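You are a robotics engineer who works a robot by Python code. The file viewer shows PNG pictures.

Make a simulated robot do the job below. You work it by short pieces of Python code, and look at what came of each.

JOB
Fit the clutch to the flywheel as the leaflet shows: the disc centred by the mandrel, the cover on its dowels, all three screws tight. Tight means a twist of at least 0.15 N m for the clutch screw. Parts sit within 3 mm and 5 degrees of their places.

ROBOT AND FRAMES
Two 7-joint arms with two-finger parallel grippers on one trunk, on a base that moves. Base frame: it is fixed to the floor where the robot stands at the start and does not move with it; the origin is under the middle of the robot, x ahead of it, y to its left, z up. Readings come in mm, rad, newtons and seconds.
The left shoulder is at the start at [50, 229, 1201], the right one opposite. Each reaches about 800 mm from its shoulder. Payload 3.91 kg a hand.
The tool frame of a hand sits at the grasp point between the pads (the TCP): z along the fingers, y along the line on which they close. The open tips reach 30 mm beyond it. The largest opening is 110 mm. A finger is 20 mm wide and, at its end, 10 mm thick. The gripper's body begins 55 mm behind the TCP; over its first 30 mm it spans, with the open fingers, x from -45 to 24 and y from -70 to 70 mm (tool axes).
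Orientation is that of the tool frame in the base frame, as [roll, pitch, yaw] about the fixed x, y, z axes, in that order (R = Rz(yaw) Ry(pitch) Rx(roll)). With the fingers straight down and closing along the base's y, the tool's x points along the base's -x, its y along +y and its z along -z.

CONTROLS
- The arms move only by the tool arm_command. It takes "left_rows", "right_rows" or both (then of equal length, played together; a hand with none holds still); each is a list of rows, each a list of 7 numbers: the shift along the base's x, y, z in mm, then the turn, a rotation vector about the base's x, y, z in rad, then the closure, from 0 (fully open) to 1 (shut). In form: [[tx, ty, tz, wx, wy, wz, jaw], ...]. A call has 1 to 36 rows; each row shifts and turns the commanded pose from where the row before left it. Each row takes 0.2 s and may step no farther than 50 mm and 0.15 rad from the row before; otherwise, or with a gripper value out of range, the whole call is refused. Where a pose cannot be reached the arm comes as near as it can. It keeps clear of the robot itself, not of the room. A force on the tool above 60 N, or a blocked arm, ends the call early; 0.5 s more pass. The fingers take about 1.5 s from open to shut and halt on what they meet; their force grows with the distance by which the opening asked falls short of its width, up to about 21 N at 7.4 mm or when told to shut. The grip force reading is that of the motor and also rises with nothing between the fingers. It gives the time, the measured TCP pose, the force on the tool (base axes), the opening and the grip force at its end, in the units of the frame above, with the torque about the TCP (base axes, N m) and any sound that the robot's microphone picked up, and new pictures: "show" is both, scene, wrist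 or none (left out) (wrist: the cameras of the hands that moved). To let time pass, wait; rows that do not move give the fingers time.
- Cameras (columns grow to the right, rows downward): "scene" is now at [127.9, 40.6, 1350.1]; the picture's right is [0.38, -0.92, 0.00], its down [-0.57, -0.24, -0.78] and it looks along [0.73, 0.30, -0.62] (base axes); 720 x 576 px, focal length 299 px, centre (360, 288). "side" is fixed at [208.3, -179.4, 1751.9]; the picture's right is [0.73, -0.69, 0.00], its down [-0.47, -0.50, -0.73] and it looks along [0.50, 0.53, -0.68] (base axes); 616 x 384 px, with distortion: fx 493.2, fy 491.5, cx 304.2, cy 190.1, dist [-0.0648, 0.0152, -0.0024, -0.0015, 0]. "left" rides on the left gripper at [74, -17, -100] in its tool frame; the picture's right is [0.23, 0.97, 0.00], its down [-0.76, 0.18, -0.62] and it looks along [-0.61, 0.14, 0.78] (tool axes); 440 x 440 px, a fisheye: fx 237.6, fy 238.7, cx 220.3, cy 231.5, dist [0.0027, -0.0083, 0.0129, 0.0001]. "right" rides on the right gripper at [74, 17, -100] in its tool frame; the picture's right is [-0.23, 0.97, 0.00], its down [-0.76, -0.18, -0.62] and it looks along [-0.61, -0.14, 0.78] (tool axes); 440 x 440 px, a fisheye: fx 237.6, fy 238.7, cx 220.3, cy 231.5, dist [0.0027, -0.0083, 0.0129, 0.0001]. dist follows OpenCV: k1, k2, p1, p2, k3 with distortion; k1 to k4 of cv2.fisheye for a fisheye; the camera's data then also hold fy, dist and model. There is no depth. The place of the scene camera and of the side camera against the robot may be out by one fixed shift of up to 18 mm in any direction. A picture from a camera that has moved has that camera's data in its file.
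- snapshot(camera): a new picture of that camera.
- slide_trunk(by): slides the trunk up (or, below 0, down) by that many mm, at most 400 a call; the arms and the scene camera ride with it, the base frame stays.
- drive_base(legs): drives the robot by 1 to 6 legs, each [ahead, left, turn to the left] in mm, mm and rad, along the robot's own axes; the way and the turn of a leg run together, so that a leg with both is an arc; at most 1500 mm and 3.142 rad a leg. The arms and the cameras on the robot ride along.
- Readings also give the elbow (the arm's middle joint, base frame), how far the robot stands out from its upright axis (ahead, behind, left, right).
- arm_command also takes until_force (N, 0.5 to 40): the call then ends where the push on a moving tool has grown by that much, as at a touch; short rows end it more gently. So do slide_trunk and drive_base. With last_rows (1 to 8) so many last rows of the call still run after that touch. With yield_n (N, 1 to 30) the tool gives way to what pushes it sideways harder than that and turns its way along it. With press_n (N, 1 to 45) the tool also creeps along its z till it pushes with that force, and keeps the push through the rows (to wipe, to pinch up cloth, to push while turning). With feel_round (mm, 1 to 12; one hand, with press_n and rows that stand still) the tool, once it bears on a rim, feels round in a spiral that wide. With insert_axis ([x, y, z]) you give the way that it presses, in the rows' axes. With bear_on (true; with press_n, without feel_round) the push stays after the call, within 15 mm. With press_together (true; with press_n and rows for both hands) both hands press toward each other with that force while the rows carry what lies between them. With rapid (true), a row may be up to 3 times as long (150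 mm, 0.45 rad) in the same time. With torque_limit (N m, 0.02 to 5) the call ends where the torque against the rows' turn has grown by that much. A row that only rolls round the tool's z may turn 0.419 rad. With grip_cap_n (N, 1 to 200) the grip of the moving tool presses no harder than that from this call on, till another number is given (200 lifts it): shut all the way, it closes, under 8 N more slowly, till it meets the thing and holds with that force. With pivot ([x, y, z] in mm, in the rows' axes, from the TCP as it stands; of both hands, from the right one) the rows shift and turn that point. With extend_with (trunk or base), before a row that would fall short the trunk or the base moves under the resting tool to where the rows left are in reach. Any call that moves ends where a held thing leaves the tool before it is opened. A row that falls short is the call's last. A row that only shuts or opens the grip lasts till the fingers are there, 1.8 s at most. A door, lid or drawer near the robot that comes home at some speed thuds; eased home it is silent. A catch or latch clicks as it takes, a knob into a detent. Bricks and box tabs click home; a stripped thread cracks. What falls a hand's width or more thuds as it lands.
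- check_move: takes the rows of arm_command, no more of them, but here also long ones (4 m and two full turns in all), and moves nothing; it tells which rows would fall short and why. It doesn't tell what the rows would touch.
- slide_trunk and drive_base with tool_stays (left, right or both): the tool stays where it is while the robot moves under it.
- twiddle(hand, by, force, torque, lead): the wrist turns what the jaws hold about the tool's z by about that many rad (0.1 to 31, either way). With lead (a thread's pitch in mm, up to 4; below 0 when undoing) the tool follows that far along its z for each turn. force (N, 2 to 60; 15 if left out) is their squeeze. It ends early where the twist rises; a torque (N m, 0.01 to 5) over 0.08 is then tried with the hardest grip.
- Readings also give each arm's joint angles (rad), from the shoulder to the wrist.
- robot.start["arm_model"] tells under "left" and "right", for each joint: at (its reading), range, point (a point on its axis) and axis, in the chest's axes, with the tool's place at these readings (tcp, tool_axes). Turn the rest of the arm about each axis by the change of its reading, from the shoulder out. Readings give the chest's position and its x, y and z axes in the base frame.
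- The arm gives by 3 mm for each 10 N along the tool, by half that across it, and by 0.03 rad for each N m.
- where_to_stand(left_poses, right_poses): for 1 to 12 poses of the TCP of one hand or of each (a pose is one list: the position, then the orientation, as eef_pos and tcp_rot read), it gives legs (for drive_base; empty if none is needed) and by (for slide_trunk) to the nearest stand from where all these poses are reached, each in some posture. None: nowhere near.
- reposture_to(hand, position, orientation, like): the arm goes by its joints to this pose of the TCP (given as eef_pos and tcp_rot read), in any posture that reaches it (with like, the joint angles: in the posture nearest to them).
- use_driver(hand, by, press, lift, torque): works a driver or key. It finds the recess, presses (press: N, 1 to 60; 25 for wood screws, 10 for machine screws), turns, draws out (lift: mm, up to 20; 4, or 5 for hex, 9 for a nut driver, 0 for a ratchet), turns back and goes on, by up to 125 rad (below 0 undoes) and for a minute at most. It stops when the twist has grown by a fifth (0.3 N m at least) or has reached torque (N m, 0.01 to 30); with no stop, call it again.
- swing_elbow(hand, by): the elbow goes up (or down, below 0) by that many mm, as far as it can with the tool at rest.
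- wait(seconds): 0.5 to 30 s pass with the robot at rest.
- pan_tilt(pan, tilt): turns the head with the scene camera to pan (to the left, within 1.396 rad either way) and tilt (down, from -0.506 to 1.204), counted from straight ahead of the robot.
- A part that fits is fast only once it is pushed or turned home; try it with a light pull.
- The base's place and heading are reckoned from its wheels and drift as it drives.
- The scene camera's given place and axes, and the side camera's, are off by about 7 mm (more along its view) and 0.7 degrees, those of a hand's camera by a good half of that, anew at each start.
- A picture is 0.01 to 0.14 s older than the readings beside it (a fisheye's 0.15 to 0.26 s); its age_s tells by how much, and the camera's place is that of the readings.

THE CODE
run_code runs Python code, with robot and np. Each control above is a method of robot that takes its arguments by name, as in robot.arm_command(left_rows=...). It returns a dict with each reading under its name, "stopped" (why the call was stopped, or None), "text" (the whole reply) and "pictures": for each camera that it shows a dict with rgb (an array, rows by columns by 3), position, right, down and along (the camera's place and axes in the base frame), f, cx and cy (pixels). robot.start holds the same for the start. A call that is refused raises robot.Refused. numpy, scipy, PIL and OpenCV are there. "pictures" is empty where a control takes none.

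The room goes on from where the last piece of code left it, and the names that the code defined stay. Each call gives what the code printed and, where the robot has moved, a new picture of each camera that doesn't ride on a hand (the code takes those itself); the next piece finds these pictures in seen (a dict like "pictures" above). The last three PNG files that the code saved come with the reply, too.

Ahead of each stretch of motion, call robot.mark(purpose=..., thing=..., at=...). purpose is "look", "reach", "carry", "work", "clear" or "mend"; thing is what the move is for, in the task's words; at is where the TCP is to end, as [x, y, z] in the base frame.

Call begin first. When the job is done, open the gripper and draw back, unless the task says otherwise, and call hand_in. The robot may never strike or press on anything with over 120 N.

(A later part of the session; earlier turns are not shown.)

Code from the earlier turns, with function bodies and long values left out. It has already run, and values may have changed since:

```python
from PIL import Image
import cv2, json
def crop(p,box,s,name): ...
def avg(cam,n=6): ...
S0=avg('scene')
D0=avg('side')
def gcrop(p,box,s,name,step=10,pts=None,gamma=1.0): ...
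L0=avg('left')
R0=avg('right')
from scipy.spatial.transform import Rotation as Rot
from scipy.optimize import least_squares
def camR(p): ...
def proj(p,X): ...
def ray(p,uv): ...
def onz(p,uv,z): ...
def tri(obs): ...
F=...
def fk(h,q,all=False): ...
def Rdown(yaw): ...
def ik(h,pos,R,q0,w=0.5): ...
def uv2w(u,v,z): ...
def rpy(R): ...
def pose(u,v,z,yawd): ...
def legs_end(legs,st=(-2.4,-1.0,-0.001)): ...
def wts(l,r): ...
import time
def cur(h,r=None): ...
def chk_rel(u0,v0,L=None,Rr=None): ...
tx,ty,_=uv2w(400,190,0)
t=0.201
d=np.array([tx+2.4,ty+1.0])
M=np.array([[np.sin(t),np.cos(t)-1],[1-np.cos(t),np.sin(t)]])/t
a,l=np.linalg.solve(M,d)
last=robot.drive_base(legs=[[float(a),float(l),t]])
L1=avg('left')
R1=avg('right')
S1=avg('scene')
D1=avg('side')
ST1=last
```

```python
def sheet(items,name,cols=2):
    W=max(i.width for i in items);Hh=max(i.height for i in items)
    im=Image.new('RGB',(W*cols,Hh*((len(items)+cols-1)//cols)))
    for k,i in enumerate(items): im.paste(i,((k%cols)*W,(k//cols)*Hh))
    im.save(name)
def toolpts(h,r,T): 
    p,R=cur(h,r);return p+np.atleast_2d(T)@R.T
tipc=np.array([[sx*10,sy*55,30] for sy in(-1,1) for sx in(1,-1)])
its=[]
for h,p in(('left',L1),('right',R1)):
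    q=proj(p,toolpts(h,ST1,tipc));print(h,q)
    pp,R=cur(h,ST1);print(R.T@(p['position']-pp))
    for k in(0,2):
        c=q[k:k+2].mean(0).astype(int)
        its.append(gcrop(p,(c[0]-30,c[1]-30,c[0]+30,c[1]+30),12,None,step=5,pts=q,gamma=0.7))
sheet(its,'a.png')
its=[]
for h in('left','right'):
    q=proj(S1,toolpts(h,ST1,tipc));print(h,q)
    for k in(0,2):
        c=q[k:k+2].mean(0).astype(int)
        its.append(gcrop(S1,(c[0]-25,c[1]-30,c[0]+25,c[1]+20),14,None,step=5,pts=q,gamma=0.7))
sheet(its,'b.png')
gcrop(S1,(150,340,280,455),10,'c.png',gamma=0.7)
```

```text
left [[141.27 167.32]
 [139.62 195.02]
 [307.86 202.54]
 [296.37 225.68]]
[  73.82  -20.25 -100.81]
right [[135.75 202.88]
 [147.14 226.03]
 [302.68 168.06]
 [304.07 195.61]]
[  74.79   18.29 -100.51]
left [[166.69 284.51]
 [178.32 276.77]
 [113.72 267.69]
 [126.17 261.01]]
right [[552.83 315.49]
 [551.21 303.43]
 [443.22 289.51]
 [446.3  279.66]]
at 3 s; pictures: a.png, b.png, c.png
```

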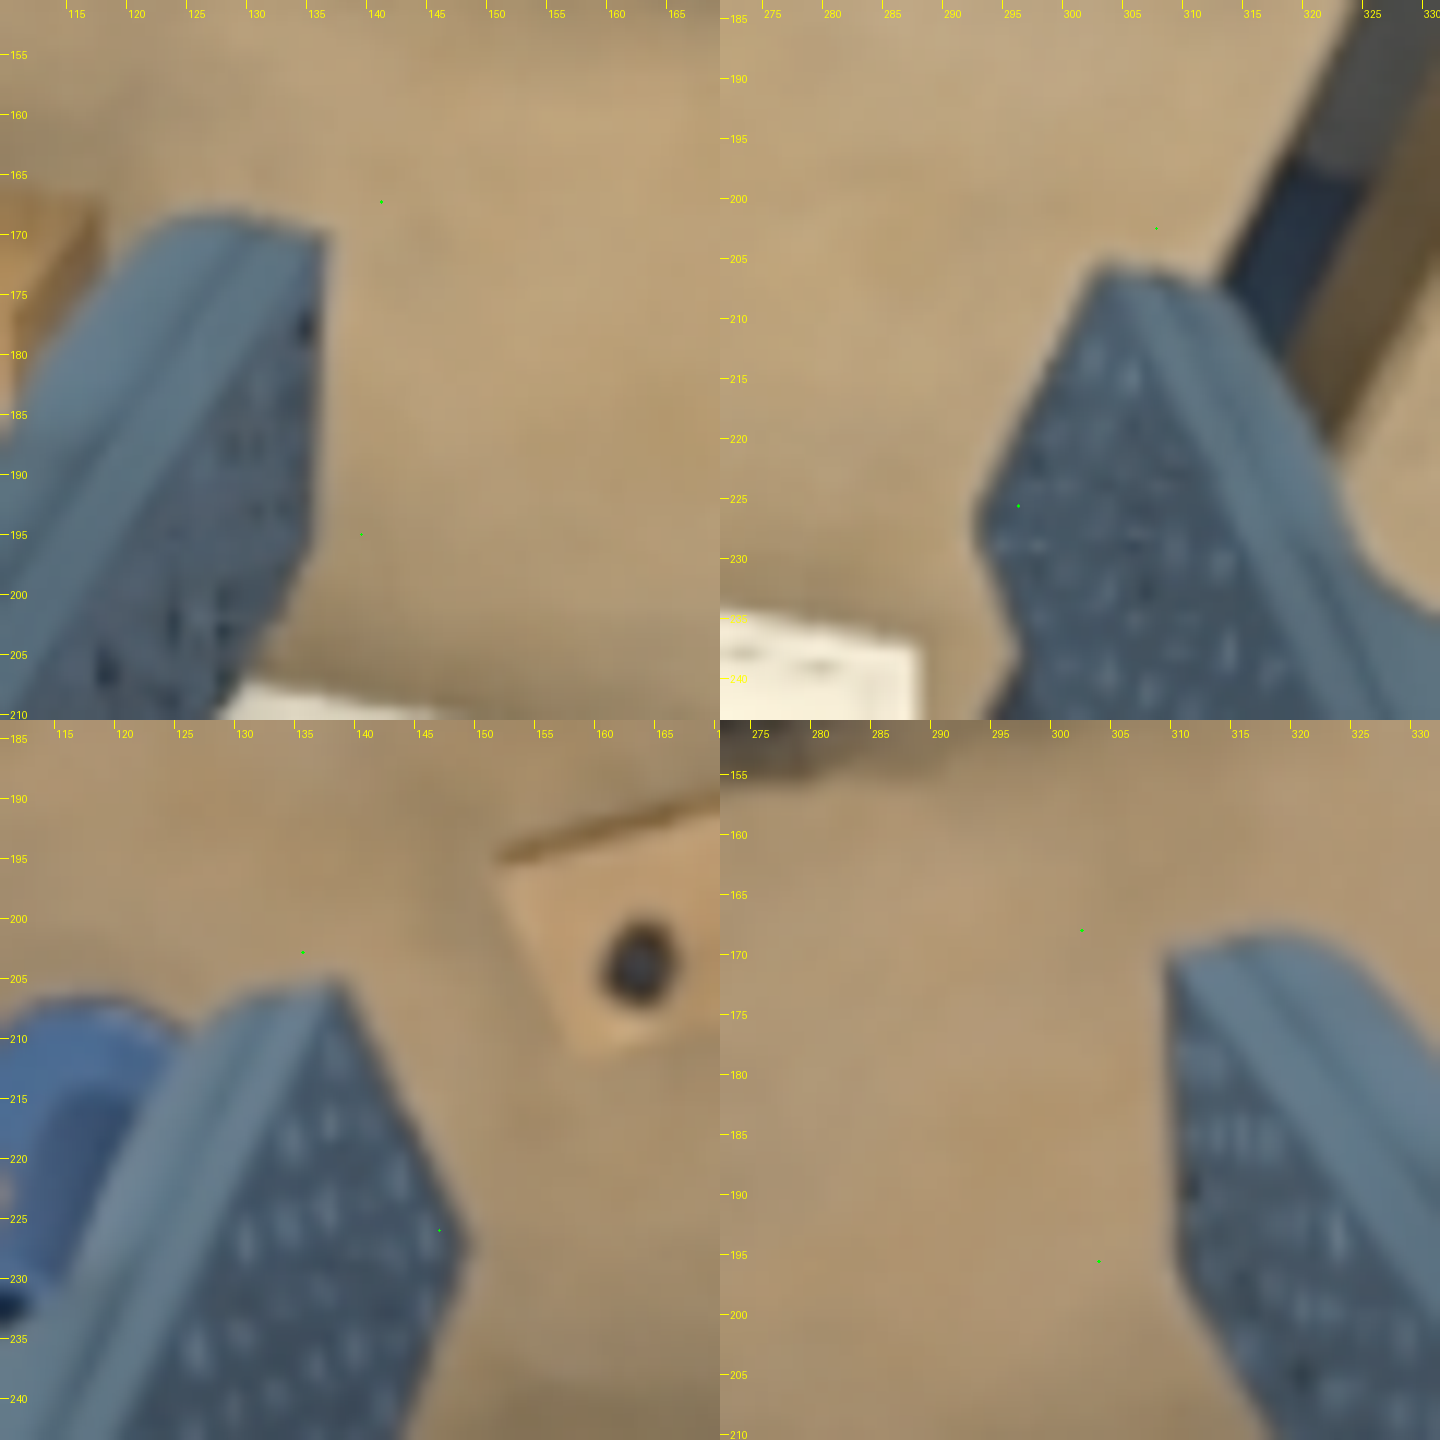

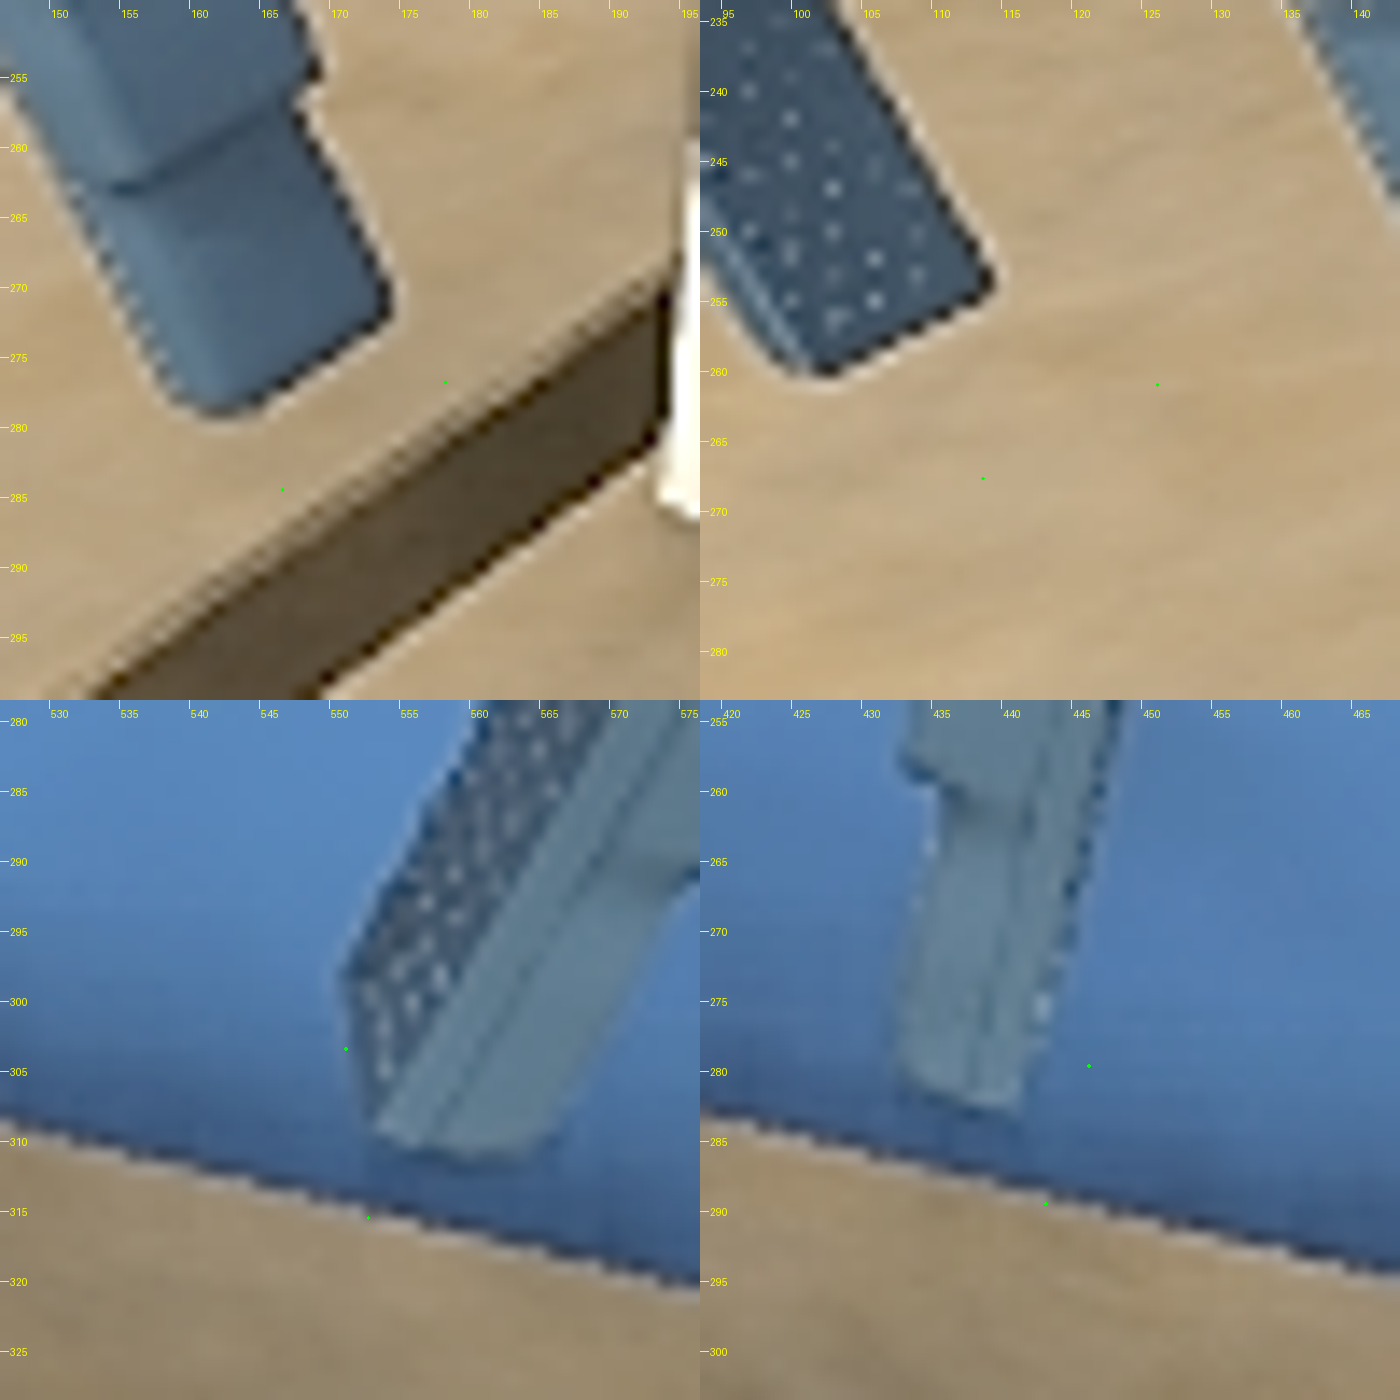

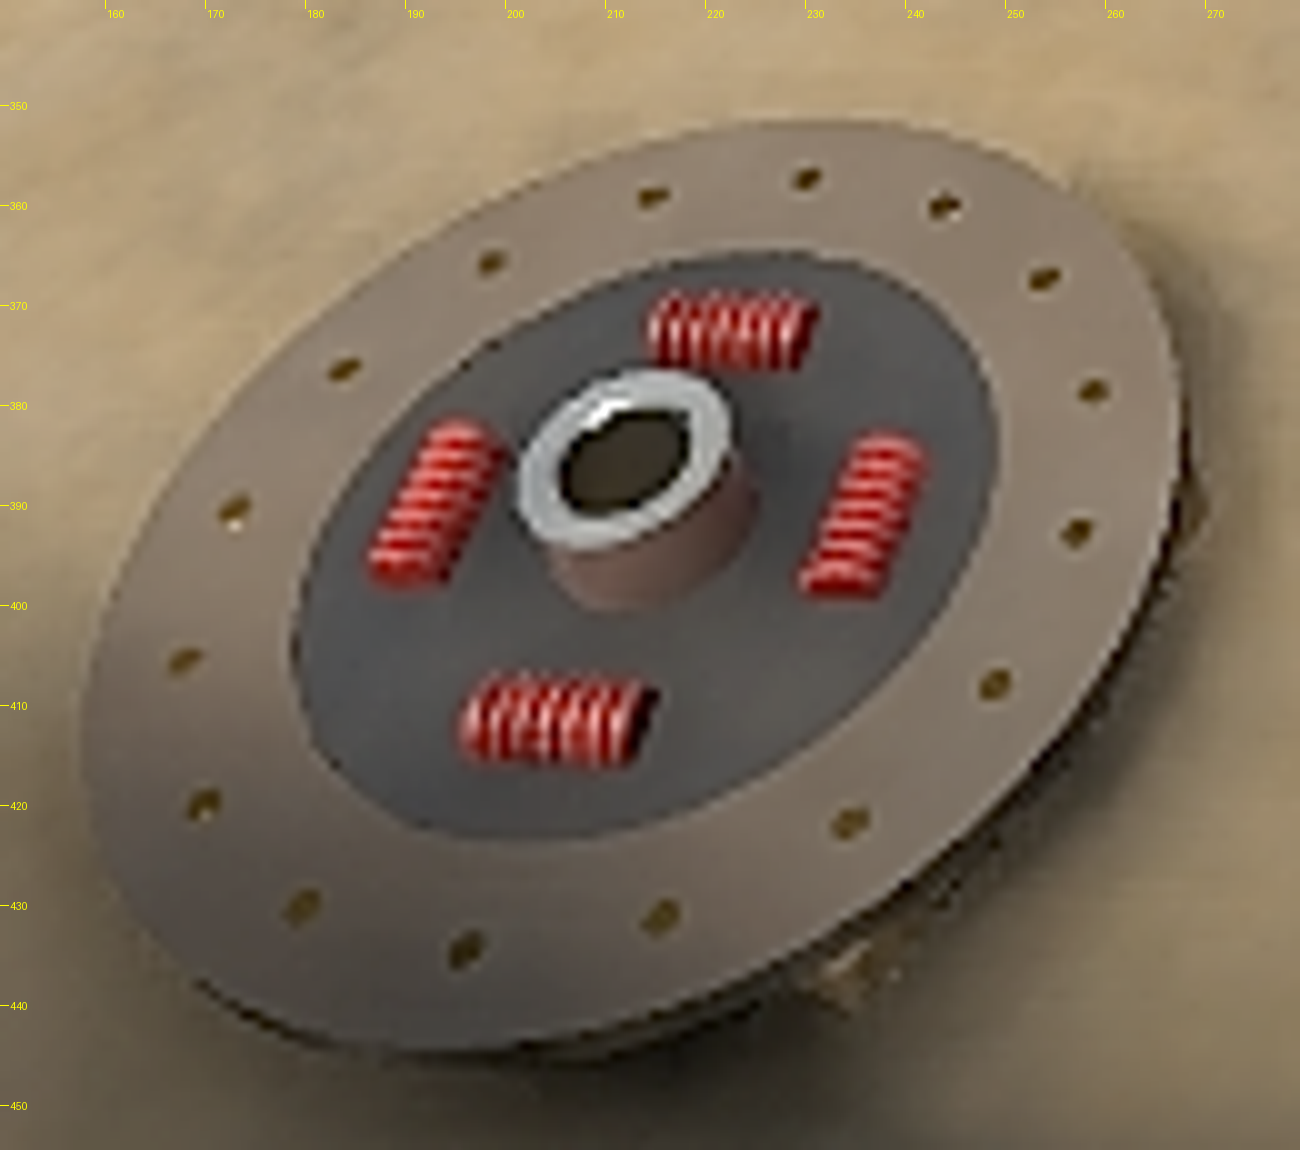

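```python
for i in range(3):
    r=robot.snapshot(camera='left');print(r['text']);print(r['pictures']['left']['position'],r['pictures']['left']['along']*1000)
for nm,p in dict(S0=S0,S1=S1,L0=L0,L1=L1,R0=R0,R1=R1,D0=D0,D1=D1).items(): print(nm,p['position'],Rot.from_matrix(camR(p)).as_euler('xyz',degrees=True))
for a,b in((S0,S1),(L0,L1),(R0,R1)):
    Rr=camR(b)@camR(a).T;print(Rot.from_matrix(Rr).as_rotvec()*1000,b['position']-Rr@a['position'],b['position']-Rr@(a['position']-[0,0,1200]))
for r in (robot.start,ST1):
  for h in('left','right'):
    p,T=fk(h,r[h+'_joint angles']);print(h,np.array(r['chest position'])+np.array(r['chest axes']).T@p,r[h+'_eef_pos'])
```

```text
taken
[ 525.5  758.9 1222.7] [ 567.6  256.1 -782.5]
taken
[ 525.5  758.9 1222.7] [ 567.6  256.1 -782.5]
taken
[ 525.5  758.9 1222.7] [ 567.6  256.1 -782.5]
S0 [ 127.9   40.6 1350.1] [-128.31   -0.    -67.62]
S1 [ 466.5  325.1 1350. ] [-128.33    0.    -56.51]
L0 [ 270.3  456.9 1222.8] [141.41   0.01 103.26]
L1 [ 525.5  758.9 1222.7] [141.49   0.01 114.29]
R0 [ 343.4   16.5 1270.7] [141.55  -0.03  76.86]
R1 [ 680.1  343.4 1271.2] [141.46  -0.04  87.89]
D0 [ 208.3 -179.4 1751.9] [-133.08    0.    -43.36]
D1 [ 208.3 -179.4 1751.9] [-133.08    0.    -43.36]
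[ -0.18   0.4  193.89] [348.31 260.32  -0.04] [ 348.76  260.58 1199.96]
[ -0.44   1.43 192.66] [346.   258.     0.43] [ 347.65  258.69 1200.43]
[ -0.08  -1.69 192.51] [348.35 261.6   -0.07] [ 346.32  261.51 1199.93]
left [ 344.47  474.5  1123.26] [343.7, 474.0, 1121.5]
right [ 417.73   -0.93 1171.28] [416.7, -0.5, 1171.7]
left [ 594.56  793.23 1122.11] [594.0, 793.1, 1121.9]
right [ 758.03  340.81 1170.16] [756.9, 339.8, 1170.6]
at 3 s; pictures: none, as the robot has not moved
```

```python
def Z(box,s,pts): return [(box[0]+x/s-.5,box[1]+y/s-.5) for x,y in pts]
def T4(p,R): T=np.eye(4);T[:3,:3]=R;T[:3,3]=p;return T
def d6(v): return T4(v[:3],Rot.from_rotvec(np.array(v[3:])/1000).as_matrix())
def camT(p): return T4(p['position'],camR(p))
def Tmean(Ts,w=None):
    w=np.ones(len(Ts)) if w is None else np.array(w,float)
    return T4(np.average([T[:3,3] for T in Ts],0,w),Rot.from_matrix([T[:3,:3] for T in Ts]).mean(w).as_matrix())
inv=np.linalg.inv
MN={}
for h,pp in(('left',(L0,L1)),('right',(R0,R1))):
    M=Tmean([inv(T4(*cur(h,r)))@camT(p) for r,p in zip((robot.start,ST1),pp)])
    M[:3,3]=[74,-17 if h=='left' else 17,-100];MN[h]=M
def fkT(h,r,chest=None):
    p,T=fk(h,r[h+'_joint angles']);C=chest if chest is not None else T4(r['chest position'],np.array(r['chest axes']).T)
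    A=C@T4(p,T);u,s,vt=np.linalg.svd(A[:3,:3]);A[:3,:3]=u@vt;return A
V={};PAR={};PRI={};OBS=[]
def par(n,v,sig=None):
    PAR[n]=np.atleast_1d(np.array(v,float))
    if sig is not None: PRI[n]=(PAR[n].copy(),np.broadcast_to(np.array(sig,float),PAR[n].shape))
def addview(n,cam,p,r=None,grp=1):
    if cam in('left','right'): T=Tmean([T4(*cur(cam,r)),camT(p)@inv(MN[cam]),fkT(cam,r)])
    else: T=camT(p)
    V[n]=dict(cam=cam,p=p,T=T,grp=grp,r=r);par('v_'+n,np.zeros(6),[.6,.6,.6,1.2,1.2,1.2])
def vtool(n,Q=None):
    Q=Q or PAR;v=V[n];T=v['T']@d6(Q['v_'+n])
    if v['grp']==0: T=d6(Q['drift'])@T
    return T
def vcam(n,Q=None):
    Q=Q or PAR;v=V[n];T=vtool(n,Q)
    if v['cam'] in MN: T=T@MN[v['cam']]
    T=T@d6(Q['m_'+v['cam']]);p=dict(v['p']);p.update(position=T[:3,3],right=T[:3,0],down=T[:3,1],along=T[:3,2]);return p
par('drift',np.zeros(6),[10,10,.5,.5,.5,15])
par('m_scene',np.zeros(6),[10,10,12,10,10,10]);par('m_side',np.zeros(6),[12,12,15,10,10,10])
par('m_left',np.zeros(6),[2.5,2.5,3,5,5,5]);par('m_right',np.zeros(6),[2.5,2.5,3,5,5,5])
for n,c,p in(('S0','scene',S0),('D0','side',D0),('L0','left',L0),('R0','right',R0)): addview(n,c,p,robot.start,0)
for n,c,p in(('S1','scene',S1),('L1','left',L1),('R1','right',R1)): addview(n,c,p,ST1,1)
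def ap(T,x): return np.asarray(x)@T[:3,:3].T+T[:3,3]
def pol(c,r,a,z): return np.array([c[0]+r*np.cos(np.radians(a)),c[1]+r*np.sin(np.radians(a)),z])
PT={}
def free(n,v): par(n,v);PT[n]=(lambda Q,n=n:Q[n])
par('F',[696,427,908]);par('Fr',[114,114,118]);par('Fa',[194,74,314,256,128,10,222])
PT['fc']=lambda Q:Q['F']
for i,n in enumerate(['h1','h2','h3']): PT[n]=lambda Q,i=i:pol(Q['F'],Q['Fr'][0],Q['Fa'][i],Q['F'][2])
par('dh',[9],3)
for i,n in enumerate(['d1t','d2t','d3t']): PT[n]=lambda Q,i=i:pol(Q['F'],Q['Fr'][1],Q['Fa'][3+i],Q['F'][2]+Q['dh'][0])
PT['fy']=lambda Q:pol(Q['F'],Q['Fr'][2],Q['Fa'][6],Q['F'][2]+.3)
par('C',[755,87,865]);par('Ca',[181,233,123,61,301,150]);par('Cr',[118]);par('Criv',[80,131,900])
for i,n,k in((0,'ch1',1),(1,'ch2',0),(2,'ch3',0),(3,'ch4',1),(4,'ch5',1)): PT[n]=lambda Q,i=i,k=k:pol(Q['C'],Q['Fr'][k],Q['Ca'][i],Q['C'][2])
PT['cy']=lambda Q:pol(Q['C'],Q['Cr'][0],Q['Ca'][5],Q['C'][2]+.3)
for i in range(9): PT['cr%d'%i]=lambda Q,i=i:pol(Q['C'],Q['Criv'][0],Q['Criv'][1]-40*i,Q['Criv'][2])
par('ccz',[890]);PT['cc']=lambda Q:np.r_[Q['C'][:2],Q['ccz']]
par('Dk',[576,688,880]);par('Dr',[72,200]);par('hubz',[905])
PT['hub']=lambda Q:np.r_[Q['Dk'][:2],Q['hubz']]
for i in range(16): PT['dr%d'%i]=lambda Q,i=i:pol(Q['Dk'],Q['Dr'][0],Q['Dr'][1]-22.5*i,Q['Dk'][2])
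for n,v in dict(mt=(772,638,979),s1=(929,315,867),s2=(940,272,865),s3=(952,228,863),b1=(750,650,880),b2=(755,620,880),b3=(790,625,880),k1=(940,340,855),k2=(910,335,855),k3=(940,200,855),k4=(970,210,855),ks=(985,105,890)).items(): free(n,v)
par('tip',[9.5,55,29.5],[.5,.3,.5])
def ob(v,n,uv,s=.35): OBS.append((v,n,np.array(uv,float),s))
def obz(v,box,s,d,sig=.35):
    for n,xy in d.items(): ob(v,n,Z(box,s,[xy])[0],sig)
for k,v in F.items():
    for c,uv in v.items(): ob(c+'0',k,uv,.8 if k[0] in 'ds' or k=='cc' else .45)
ob('S0','ch3',(388.4,294.2),.5);ob('D0','ch5',(463.3,335.9),.45)
obz('S1',(285,290),6,dict(fc=(604,789),h2=(340,488),h3=(1031,726),h1=(438,1286),fy=(734,1362),mt=(134,94)))
obz('S1',(285,290),6,dict(d3t=(720,426),d2t=(149,761),d1t=(996,1147),b1=(73,291),b2=(193,328),b3=(241,248)),.7)
obz('S1',(470,325),6,dict(s1=(129,243),s2=(278,286),s3=(432,331),k1=(53,203),k2=(49,293),k3=(504,434),k4=(494,326),ks=(966,357)),.7)
obz('S1',(470,325),6,dict(ch4=(598,778),ch3=(449,1260),cr0=(709,1331),cr1=(630,1000),cr2=(760,838),cr3=(1026,871),cr4=(1359,1091)))
obz('R1',(20,40),6,dict(cy=(501,136),ch1=(301,152),ch3=(633,268),ch4=(644,677),cc=(326,516)))
obz('R1',(20,40),6,{'cr%d'%i:x for i,x in enumerate([(477,304),(563,484),(530,671),(408,770),(261,755),(143,643),(102,474),(164,312),(313,237)])})
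obz('R1',(20,40),6,dict(s1=(1116,934),s2=(987,962),s3=(864,990),k3=(796,937),k4=(835,1032),k1=(1196,950),k2=(1168,852),ks=(549,1158)),.7)
obz('D0',(360,195),7,dict(k1=(122,138),k2=(67,200),k3=(410,370),k4=(464,298),ks=(771,336)),.7)
obz('R1',(170,0),6,dict(fy=(268,89),fc=(609,437),h3=(270,723),h2=(997,611),mt=(1407,902)))
obz('R1',(170,0),6,dict(d1t=(143,339),d2t=(1001,258),d3t=(684,863),b2=(1197,750),b1=(1307,747),b3=(1196,877)),.7)
obz('L1',(0,20),6,dict(h2=(248,764),hub=(986,445)))
obz('L1',(0,20),6,dict(d2t=(236,428),d3t=(38,922),mt=(463,1146),b2=(529,931),b1=(665,940)),.7)
lr=[(952,150),(1074,146),(1186,194),(1269,278),(1308,388),(1298,503),(1246,603),(1161,676),(1057,713),(948,712),(848,672),(771,600),(726,502),(722,393),(761,288),(841,202)]
obz('L1',(0,20),6,{'dr%d'%i:x for i,x in enumerate(lr)})
w=onz(L1,Z((0,20),6,lr),880);c=w.mean(0);a0=np.degrees(np.arctan2(*(w[0]-c)[1::-1]));PAR['Dr'][1]=a0;PAR['Dk'][:2]=c[:2]
obz('S1',(150,340),10,dict(hub=(625,459)))
sr=Z((150,340),10,[(807,179),(945,206),(1044,279),(1093,391),(1077,533),(995,685),(850,823),(662,917),(465,950),(303,906),(204,803),(185,661),(234,511),(344,370),(491,263),(653,197)])
w=onz(S1,sr,880);c2=w.mean(0)
for uv,x in zip(sr,w): ob('S1','dr%d'%(round((a0-np.degrees(np.arctan2(*(x-c2)[1::-1])))/22.5)%16),uv)
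rr=Z((170,0),6,[(1281,171),(1272,260),(1292,353),(1332,433),(1388,489),(1452,514),(1513,504),(1564,464)])
for uv,x in zip(rr,onz(R1,rr,875)):
    k=(a0-np.degrees(np.arctan2(*(x-c)[1::-1])))/22.5;print(round(k,2),end=' ');ob('R1','dr%d'%(round(k)%16),uv)
for vn in('L1','R1'):
    for i,(sx,sy) in enumerate([(1,-1),(-1,-1),(1,1),(-1,1)]):
        PT['%st%d'%(vn,i)]=lambda Q,vn=vn,sx=sx,sy=sy:ap(vtool(vn,Q),Q['tip']*[sx,sy,1])
for i,uv in enumerate([(137,169.8),(135.6,196.2),(303.7,205),(292.5,227.3)]): ob('L1','L1t%d'%i,uv,.5)
for i,uv in enumerate([(139,204.7),(149.8,227.2),(309.3,169.8),(310.4,196.3)]): ob('R1','R1t%d'%i,uv,.5)
for n,uv in dict(L1t2=(102,260.8),L1t3=(115.2,254.3),R1t0=(552.6,309.7),R1t1=(550.6,297.6),R1t2=(441.3,283.4)).items(): ob('S1',n,uv,.7)
def solve(names=None,verbose=True):
    names=names or list(PAR);x0=np.concatenate([PAR[n] for n in names]);sz=np.cumsum([0]+[len(PAR[n]) for n in names])
    byv={}
    for o in OBS: byv.setdefault(o[0],[]).append(o)
    def un(x):
        Q=dict(PAR);Q.update({n:x[sz[i]:sz[i+1]] for i,n in enumerate(names)});return Q
    def res(Q,v): return proj(vcam(v,Q),[PT[o[1]](Q) for o in byv[v]])-np.array([o[2] for o in byv[v]])
    def f(x):
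        Q=un(x);r=[(res(Q,v)/np.array([o[3] for o in byv[v]])[:,None]).ravel() for v in byv]
        r+=[(Q[n]-PRI[n][0])/PRI[n][1] for n in names if n in PRI];r.append((x-x0)*1e-3)
        r+=[np.atleast_1d(g(Q)) for g in EXTRA.values()]
        return np.concatenate(r)
    s=least_squares(f,x0,loss='soft_l1',f_scale=2,max_nfev=25,x_scale='jac');Q=un(s.x)
    sd=np.sqrt(np.diag(np.linalg.pinv(s.jac.T@s.jac)));global SD;SD={n:sd[sz[i]:sz[i+1]] for i,n in enumerate(names)}
    for n in names: PAR[n]=Q[n].copy()
    if verbose:
        for v in byv:
            e=res(Q,v);print(v,'rms %.2f'%np.sqrt((e**2).mean()),[(o[1],x.round(1).tolist()) for o,x in zip(byv[v],e) if np.abs(x).max()>2.5*o[3]])
EXTRA={}
def show(*ns):
    for n in ns or PAR: print(n,PAR[n],'+-',SD.get(n))
t=time.time();solve();print(time.time()-t);show()
```

```text
-2.24 -3.13 -4.01 -4.88 -5.77 -6.72 -7.69 -8.7 S0 rms 0.14 []
D0 rms 0.17 []
R0 rms 0.14 []
L0 rms 0.15 []
S1 rms 0.24 []
R1 rms 0.20 []
L1 rms 0.20 []
2.774690866470337
drift [-8.51 -2.32 -0.02  0.05 -0.02 -1.21] +- [1.6  1.7  0.46 0.49 0.48 2.11]
m_scene [ -2.05   2.02   8.54 -14.3   18.43  -2.65] +- [1.23 1.19 1.14 2.12 2.15 1.73]
m_side [-1.09  3.88  9.08 -0.34 -4.46 -1.88] +- [4.33 4.76 2.46 4.22 3.94 2.86]
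m_left [-0.79 -0.94 -3.16 -1.97  2.99 -4.06] +- [0.46 0.54 0.85 2.62 2.46 1.72]
m_right [-2.13 -0.89  0.33  1.37 -0.67 -1.05] +- [0.37 0.5  0.83 2.39 1.94 1.48]
v_S0 [ 0.2   0.14 -0.14 -0.29  0.58 -0.19] +- [0.58 0.57 0.58 1.04 1.06 1.09]
v_D0 [-0.    0.01  0.01 -0.01 -0.06 -0.03] +- [0.6  0.6  0.6  1.19 1.19 1.19]
v_L0 [-0.12  0.16 -0.24 -0.35 -0.34 -0.13] +- [0.56 0.57 0.57 1.15 1.16 1.12]
v_R0 [ 0.04  0.08  0.23  0.21  0.29 -0.1 ] +- [0.56 0.56 0.58 1.12 1.15 1.12]
v_S1 [-0.21 -0.14  0.16  0.12 -0.37  0.15] +- [0.58 0.57 0.58 1.03 1.05 1.09]
v_L1 [-0.11 -0.3   0.09  0.41  0.16 -0.12] +- [0.54 0.58 0.53 1.16 1.15 1.11]
v_R1 [ 0.21  0.03 -0.11 -0.13 -0.21 -0.16] +- [0.54 0.55 0.52 1.09 1.14 1.09]
F [681.19 414.15 904.4 ] +- [0.83 0.63 1.23]
Fr [112.89 112.96 118.99] +- [0.33 0.38 0.45]
Fa [191.5   71.46 311.39 256.49 121.41  11.48 221.56] +- [0.23 0.23 0.24 0.35 0.35 0.39 0.2 ]
dh [7.43] +- [0.72]
C [734.14  77.98 858.9 ] +- [1.2  1.17 1.52]
Ca [181.35 236.3  116.49  46.73 296.64 146.36] +- [0.32 0.43 0.2  0.34 0.7  0.28]
Cr [118.83] +- [0.65]
Criv [ 84.84 126.55 894.29] +- [0.31 0.14 1.41]
ccz [888.31] +- [1.67]
Dk [582.63 699.87 863.46] +- [0.77 0.74 1.26]
Dr [  74.83 -148.63] +- [0.2  0.12]
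hubz [882.22] +- [1.34]
mt [767.64 634.21 962.28] +- [0.97 0.96 1.35]
s1 [912.26 303.42 861.8 ] +- [2.67 1.16 3.16]
s2 [921.18 259.33 861.84] +- [2.64 1.2  3.02]
s3 [930.24 215.37 861.81] +- [2.63 1.3  2.91]
b1 [744.93 653.62 878.08] +- [1.38 1.23 2.07]
b2 [754.59 609.91 879.2 ] +- [1.49 1.21 2.07]
b3 [794.   619.44 877.74] +- [2.77 3.57 5.32]
k1 [927.29 328.84 848.12] +- [3.11 1.24 3.9 ]
k2 [888.11 320.51 850.63] +- [2.73 1.21 3.72]
k3 [914.85 189.29 848.65] +- [2.55 1.38 3.11]
k4 [954.84 196.46 848.95] +- [2.86 1.41 3.26]
ks [968.82  95.4  900.1 ] +- [2.6  1.64 2.57]
tip [ 9.67 55.41 29.48] +- [0.13 0.26 0.49]
at 3 s; pictures: none, as the robot has not moved
```

```python
def circ(c,r,z,n=72): return np.array([pol(c,r,a,z) for a in np.linspace(0,360,n,endpoint=False)])
s1c=vcam('S1');r1c=vcam('R1');l1c=vcam('L1')
C=PAR['C']
def rad(p,box,s,pts,z,c): return np.linalg.norm(np.atleast_2d(onz(p,Z(box,s,pts),z))[:,:2]-c[:2],axis=1)
print('flange',rad(s1c,(470,325),6,[(360,1060),(680,719),(430,1350)],858.9,C),rad(r1c,(20,40),6,[(741,480),(400,96)],858.9,C))
print('drum foot',rad(s1c,(470,325),6,[(475,1060),(530,1310),(620,1500)],858.9,C),rad(r1c,(20,40),6,[(665,480)],858.9,C))
for z in(891,893):
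  print('drum top',z,rad(s1c,(470,325),6,[(548,1020),(536,1020),(780,762),(1300,990)],z,C),rad(r1c,(20,40),6,[(619,500),(632,500),(76,470)],z,C))
  print('ring in',z,rad(s1c,(470,325),6,[(705,1080),(870,905),(1300,1120)],z,C),rad(r1c,(20,40),6,[(521,520),(144,500)],z,C))
print('hole',rad(r1c,(20,40),6,[(269,516),(384,516),(326,452),(326,580)],888.5,C))
Dk=PAR['Dk']
print('hub',rad(l1c,(0,20),6,[(913,445),(1059,445),(942,445),(1032,445)],882.2,Dk),'disc',rad(l1c,(0,20),6,[(668,430),(1010,80)],863,Dk),'spr',rad(l1c,(0,20),6,[(1130,410),(1185,410),(880,470),(828,470)],866,Dk))
for xy in [(972,292),(1157,410),(1025,582),(854,473)]:
    w=onz(l1c,Z((0,20),6,[xy]),867)-Dk;print(np.degrees(np.arctan2(w[1],w[0])))
print('mandrel',rad(s1c,(285,290),6,[(91,97),(177,92)],962,PAR['mt']),rad(r1c,(170,0),6,[(1415,858),(1400,946)],962,PAR['mt']))
print('pilot',rad(r1c,(170,0),6,[(574,437),(645,437)],904.4,PAR['F']))
gcrop(S1,(470,400,720,576),6,'a.png',pts=proj(s1c,np.vstack([circ(C,100,858.9),circ(C,100,893),circ(C,70,893),circ(C,125,858.9),circ(C,20,888.5)])),gamma=0.7)
gcrop(S0,(370,245,500,345),10,'b.png',pts=proj(vcam('S0'),np.vstack([circ(C,100,858.9),circ(C,100,893),circ(C,70,893),circ(C,125,858.9),circ(C,125,855)])),gamma=0.8)
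```

```text
flange [125.1  124.63 123.2 ] [126.18 124.92]
drum foot [101.19  99.07  99.27] [102.22]
drum top 891 [ 98.75 101.06 100.79  99.36] [ 99.98 103.91  99.69]
ring in 891 [69.11 69.9  70.  ] [69.11 69.83]
drum top 893 [ 99.52 101.84 100.02  97.39] [100.79 104.7   97.99]
ring in 893 [69.95 69.26 68.11] [70.05 68.23]
hole [21.06 21.57 19.82 20.67]
hub [17.61 17.3  10.56 10.95] disc [89.36 90.81] spr [32.27 45.27 31.59 44.87]
-148.367459525594
121.18335792702354
30.4738283427623
-57.46294988169262
mandrel [13.47 13.2 ] [12.69 13.22]
pilot [8.78 8.78]
at 3 s; pictures: a.png, b.png
```

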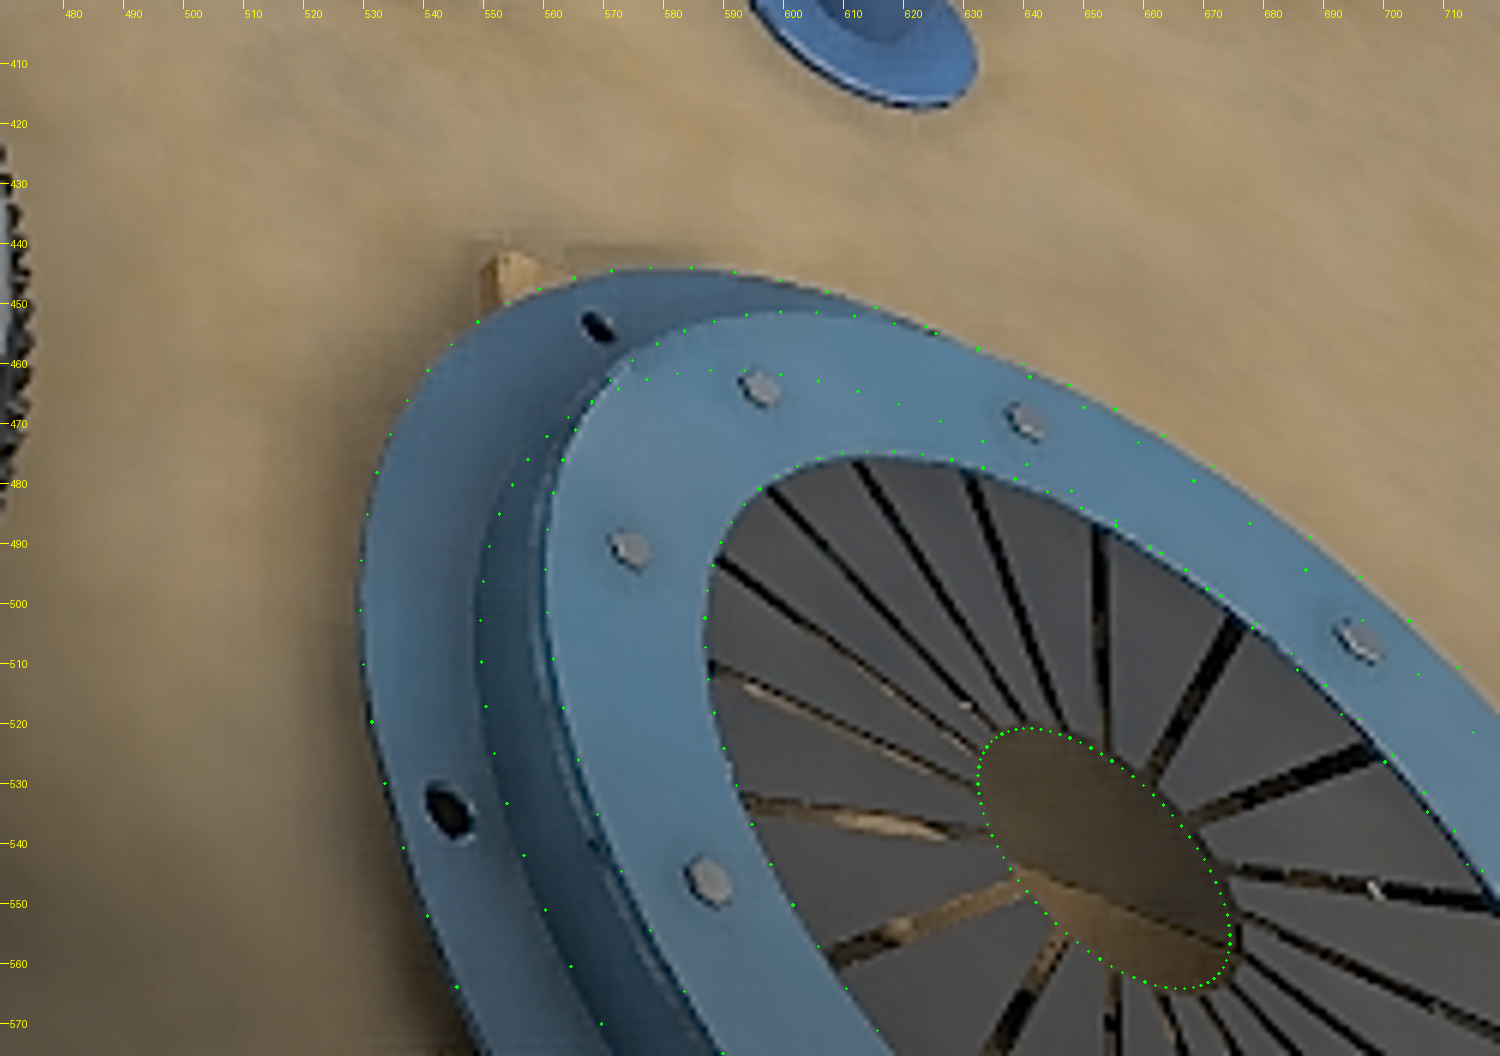

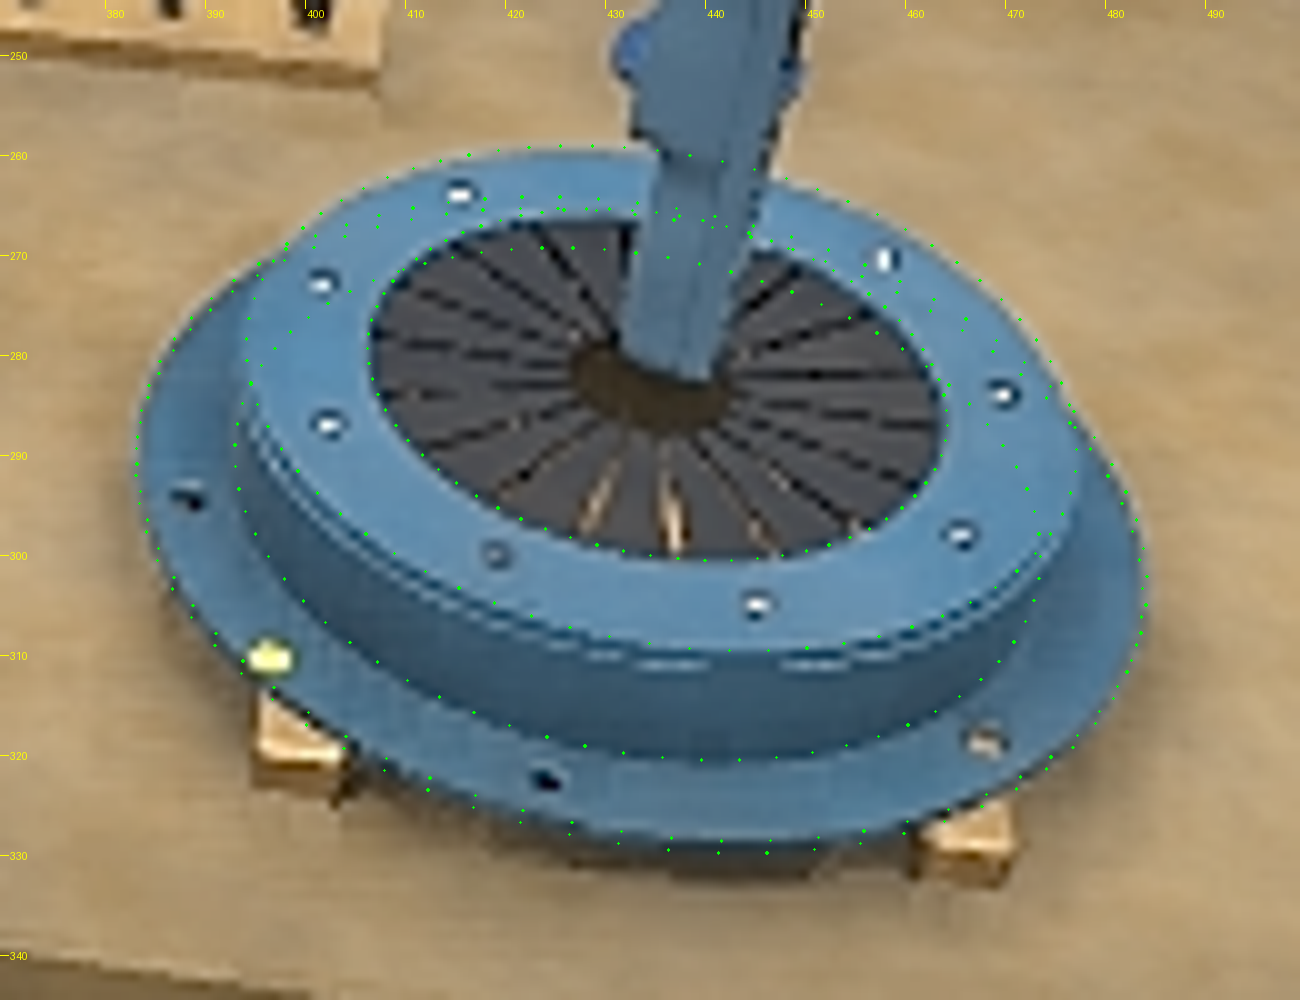

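```python
src=np.float32(Z((185,160),7,[(142,55),(1268,240),(1082,1197),(63,880)]))
Hm=cv2.getPerspectiveTransform(src,np.float32([[0,0],[1600,0],[1600,1200],[0,1200]]))
Image.fromarray(cv2.warpPerspective(S1['rgb'],Hm,(1600,1200),flags=cv2.INTER_CUBIC)).save('a.png')
```

```text
at 3 s; pictures: a.png
```

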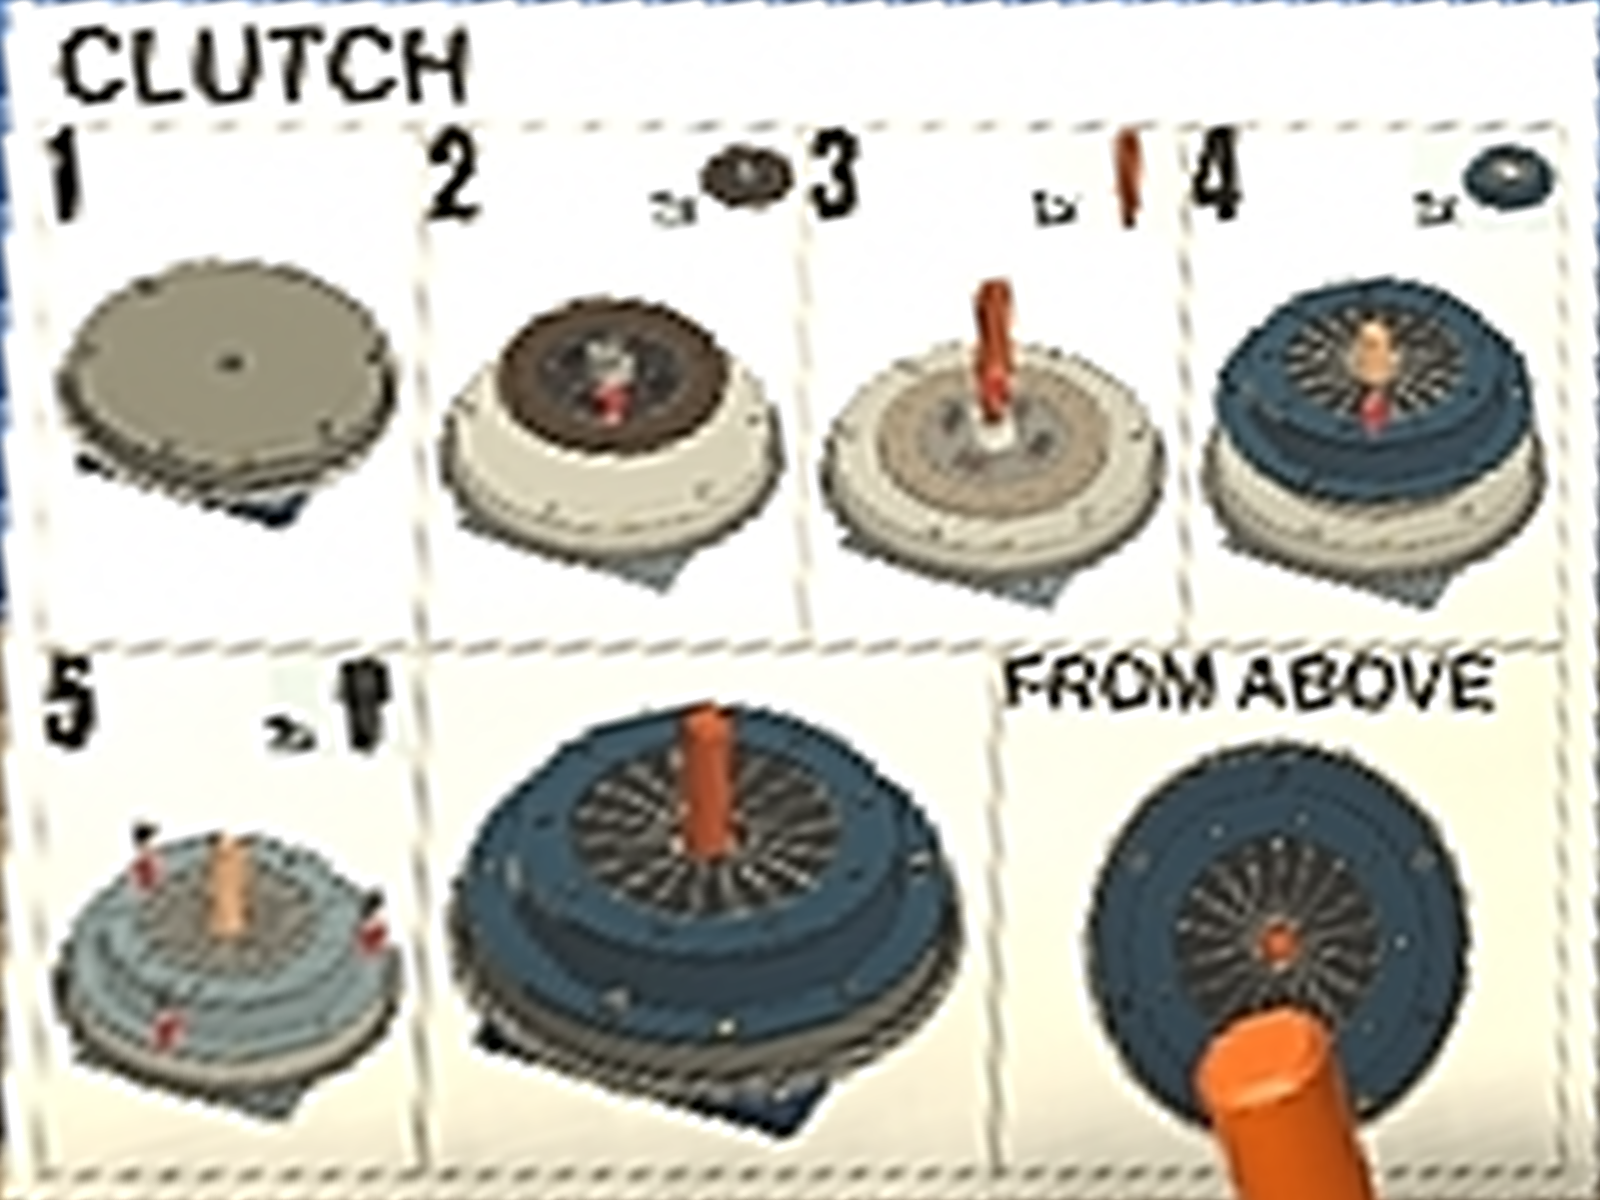

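```python
from scipy.interpolate import PchipInterpolator
# commanded state: x,y,z,yaw(deg)
CMD={'left':np.r_[vtool('L1')[:3,3],11.1],'right':np.r_[vtool('R1')[:3,3],11.1]}
for n in('L1','R1'):
    T=vtool(n);print(T[:3,3],Rot.from_matrix(T[:3,:3]@Rdown(0).T).as_rotvec(degrees=True))
def longrows(h,W):
    p=CMD[h].copy();rows=[]
    for w in W:
        w=np.array(w,float);d=w-p;rows.append([float(x) for x in [d[0],d[1],d[2],0,0,np.radians(d[3]),0]]);p=w
    return rows
C=PAR['C'];Fc=PAR['F'];Dk=PAR['Dk'];mt=PAR['mt']
def two(c,th,z,d=93.5): return list(pol(c,d,th,z))+[th-180],list(pol(c,d,th+180,z))+[th-360]
for th in(65,75,82,90):
    Rw=two(C,th,1010,103)[1]
    L=[[*Dk[:2],896,-13.6],[*Dk[:2],980,-13.6],[*Fc[:2],980,-33.5],[*Fc[:2],945,-33.5],[*mt[:2],1020,-33.5],[*mt[:2],950,-33.5],[*mt[:2],1060,-33.5],[*Fc[:2],1060,-33.5]];Rr=[Rw]*len(L)
    for a in [(C,th,1010,103),(C,th,897,103),(C,th,897,88),(C,th,1070),((C+Fc)/2,th+37,1070),(Fc,th+75,1070),(Fc,th+75,945,88),(Fc,th+75,945,105)]:
        l,r=two(*a);L.append(l);Rr.append(r)
    print(th,robot.check_move(left_rows=longrows('left',L),right_rows=longrows('right',Rr))['text'])
```

```text
[ 594.62  791.79 1122.14] [-0.02  0.02 11.18]
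[ 756.76  340.47 1170.76] [ 0.02  0.03 11.05]
65 right hand would fall short: row 10, 12, 13 (row 10: joint 3, 7 at its end (1 is at the shoulder); short by 40.0 mm and 0.0 rad; another posture of the arm reaches the last pose; with extend_with the robot looks for a place from which the rows are in reach)
75 every row is in reach
82 every row is in reach
90 every row is in reach
at 3 s; pictures: scene, side
```

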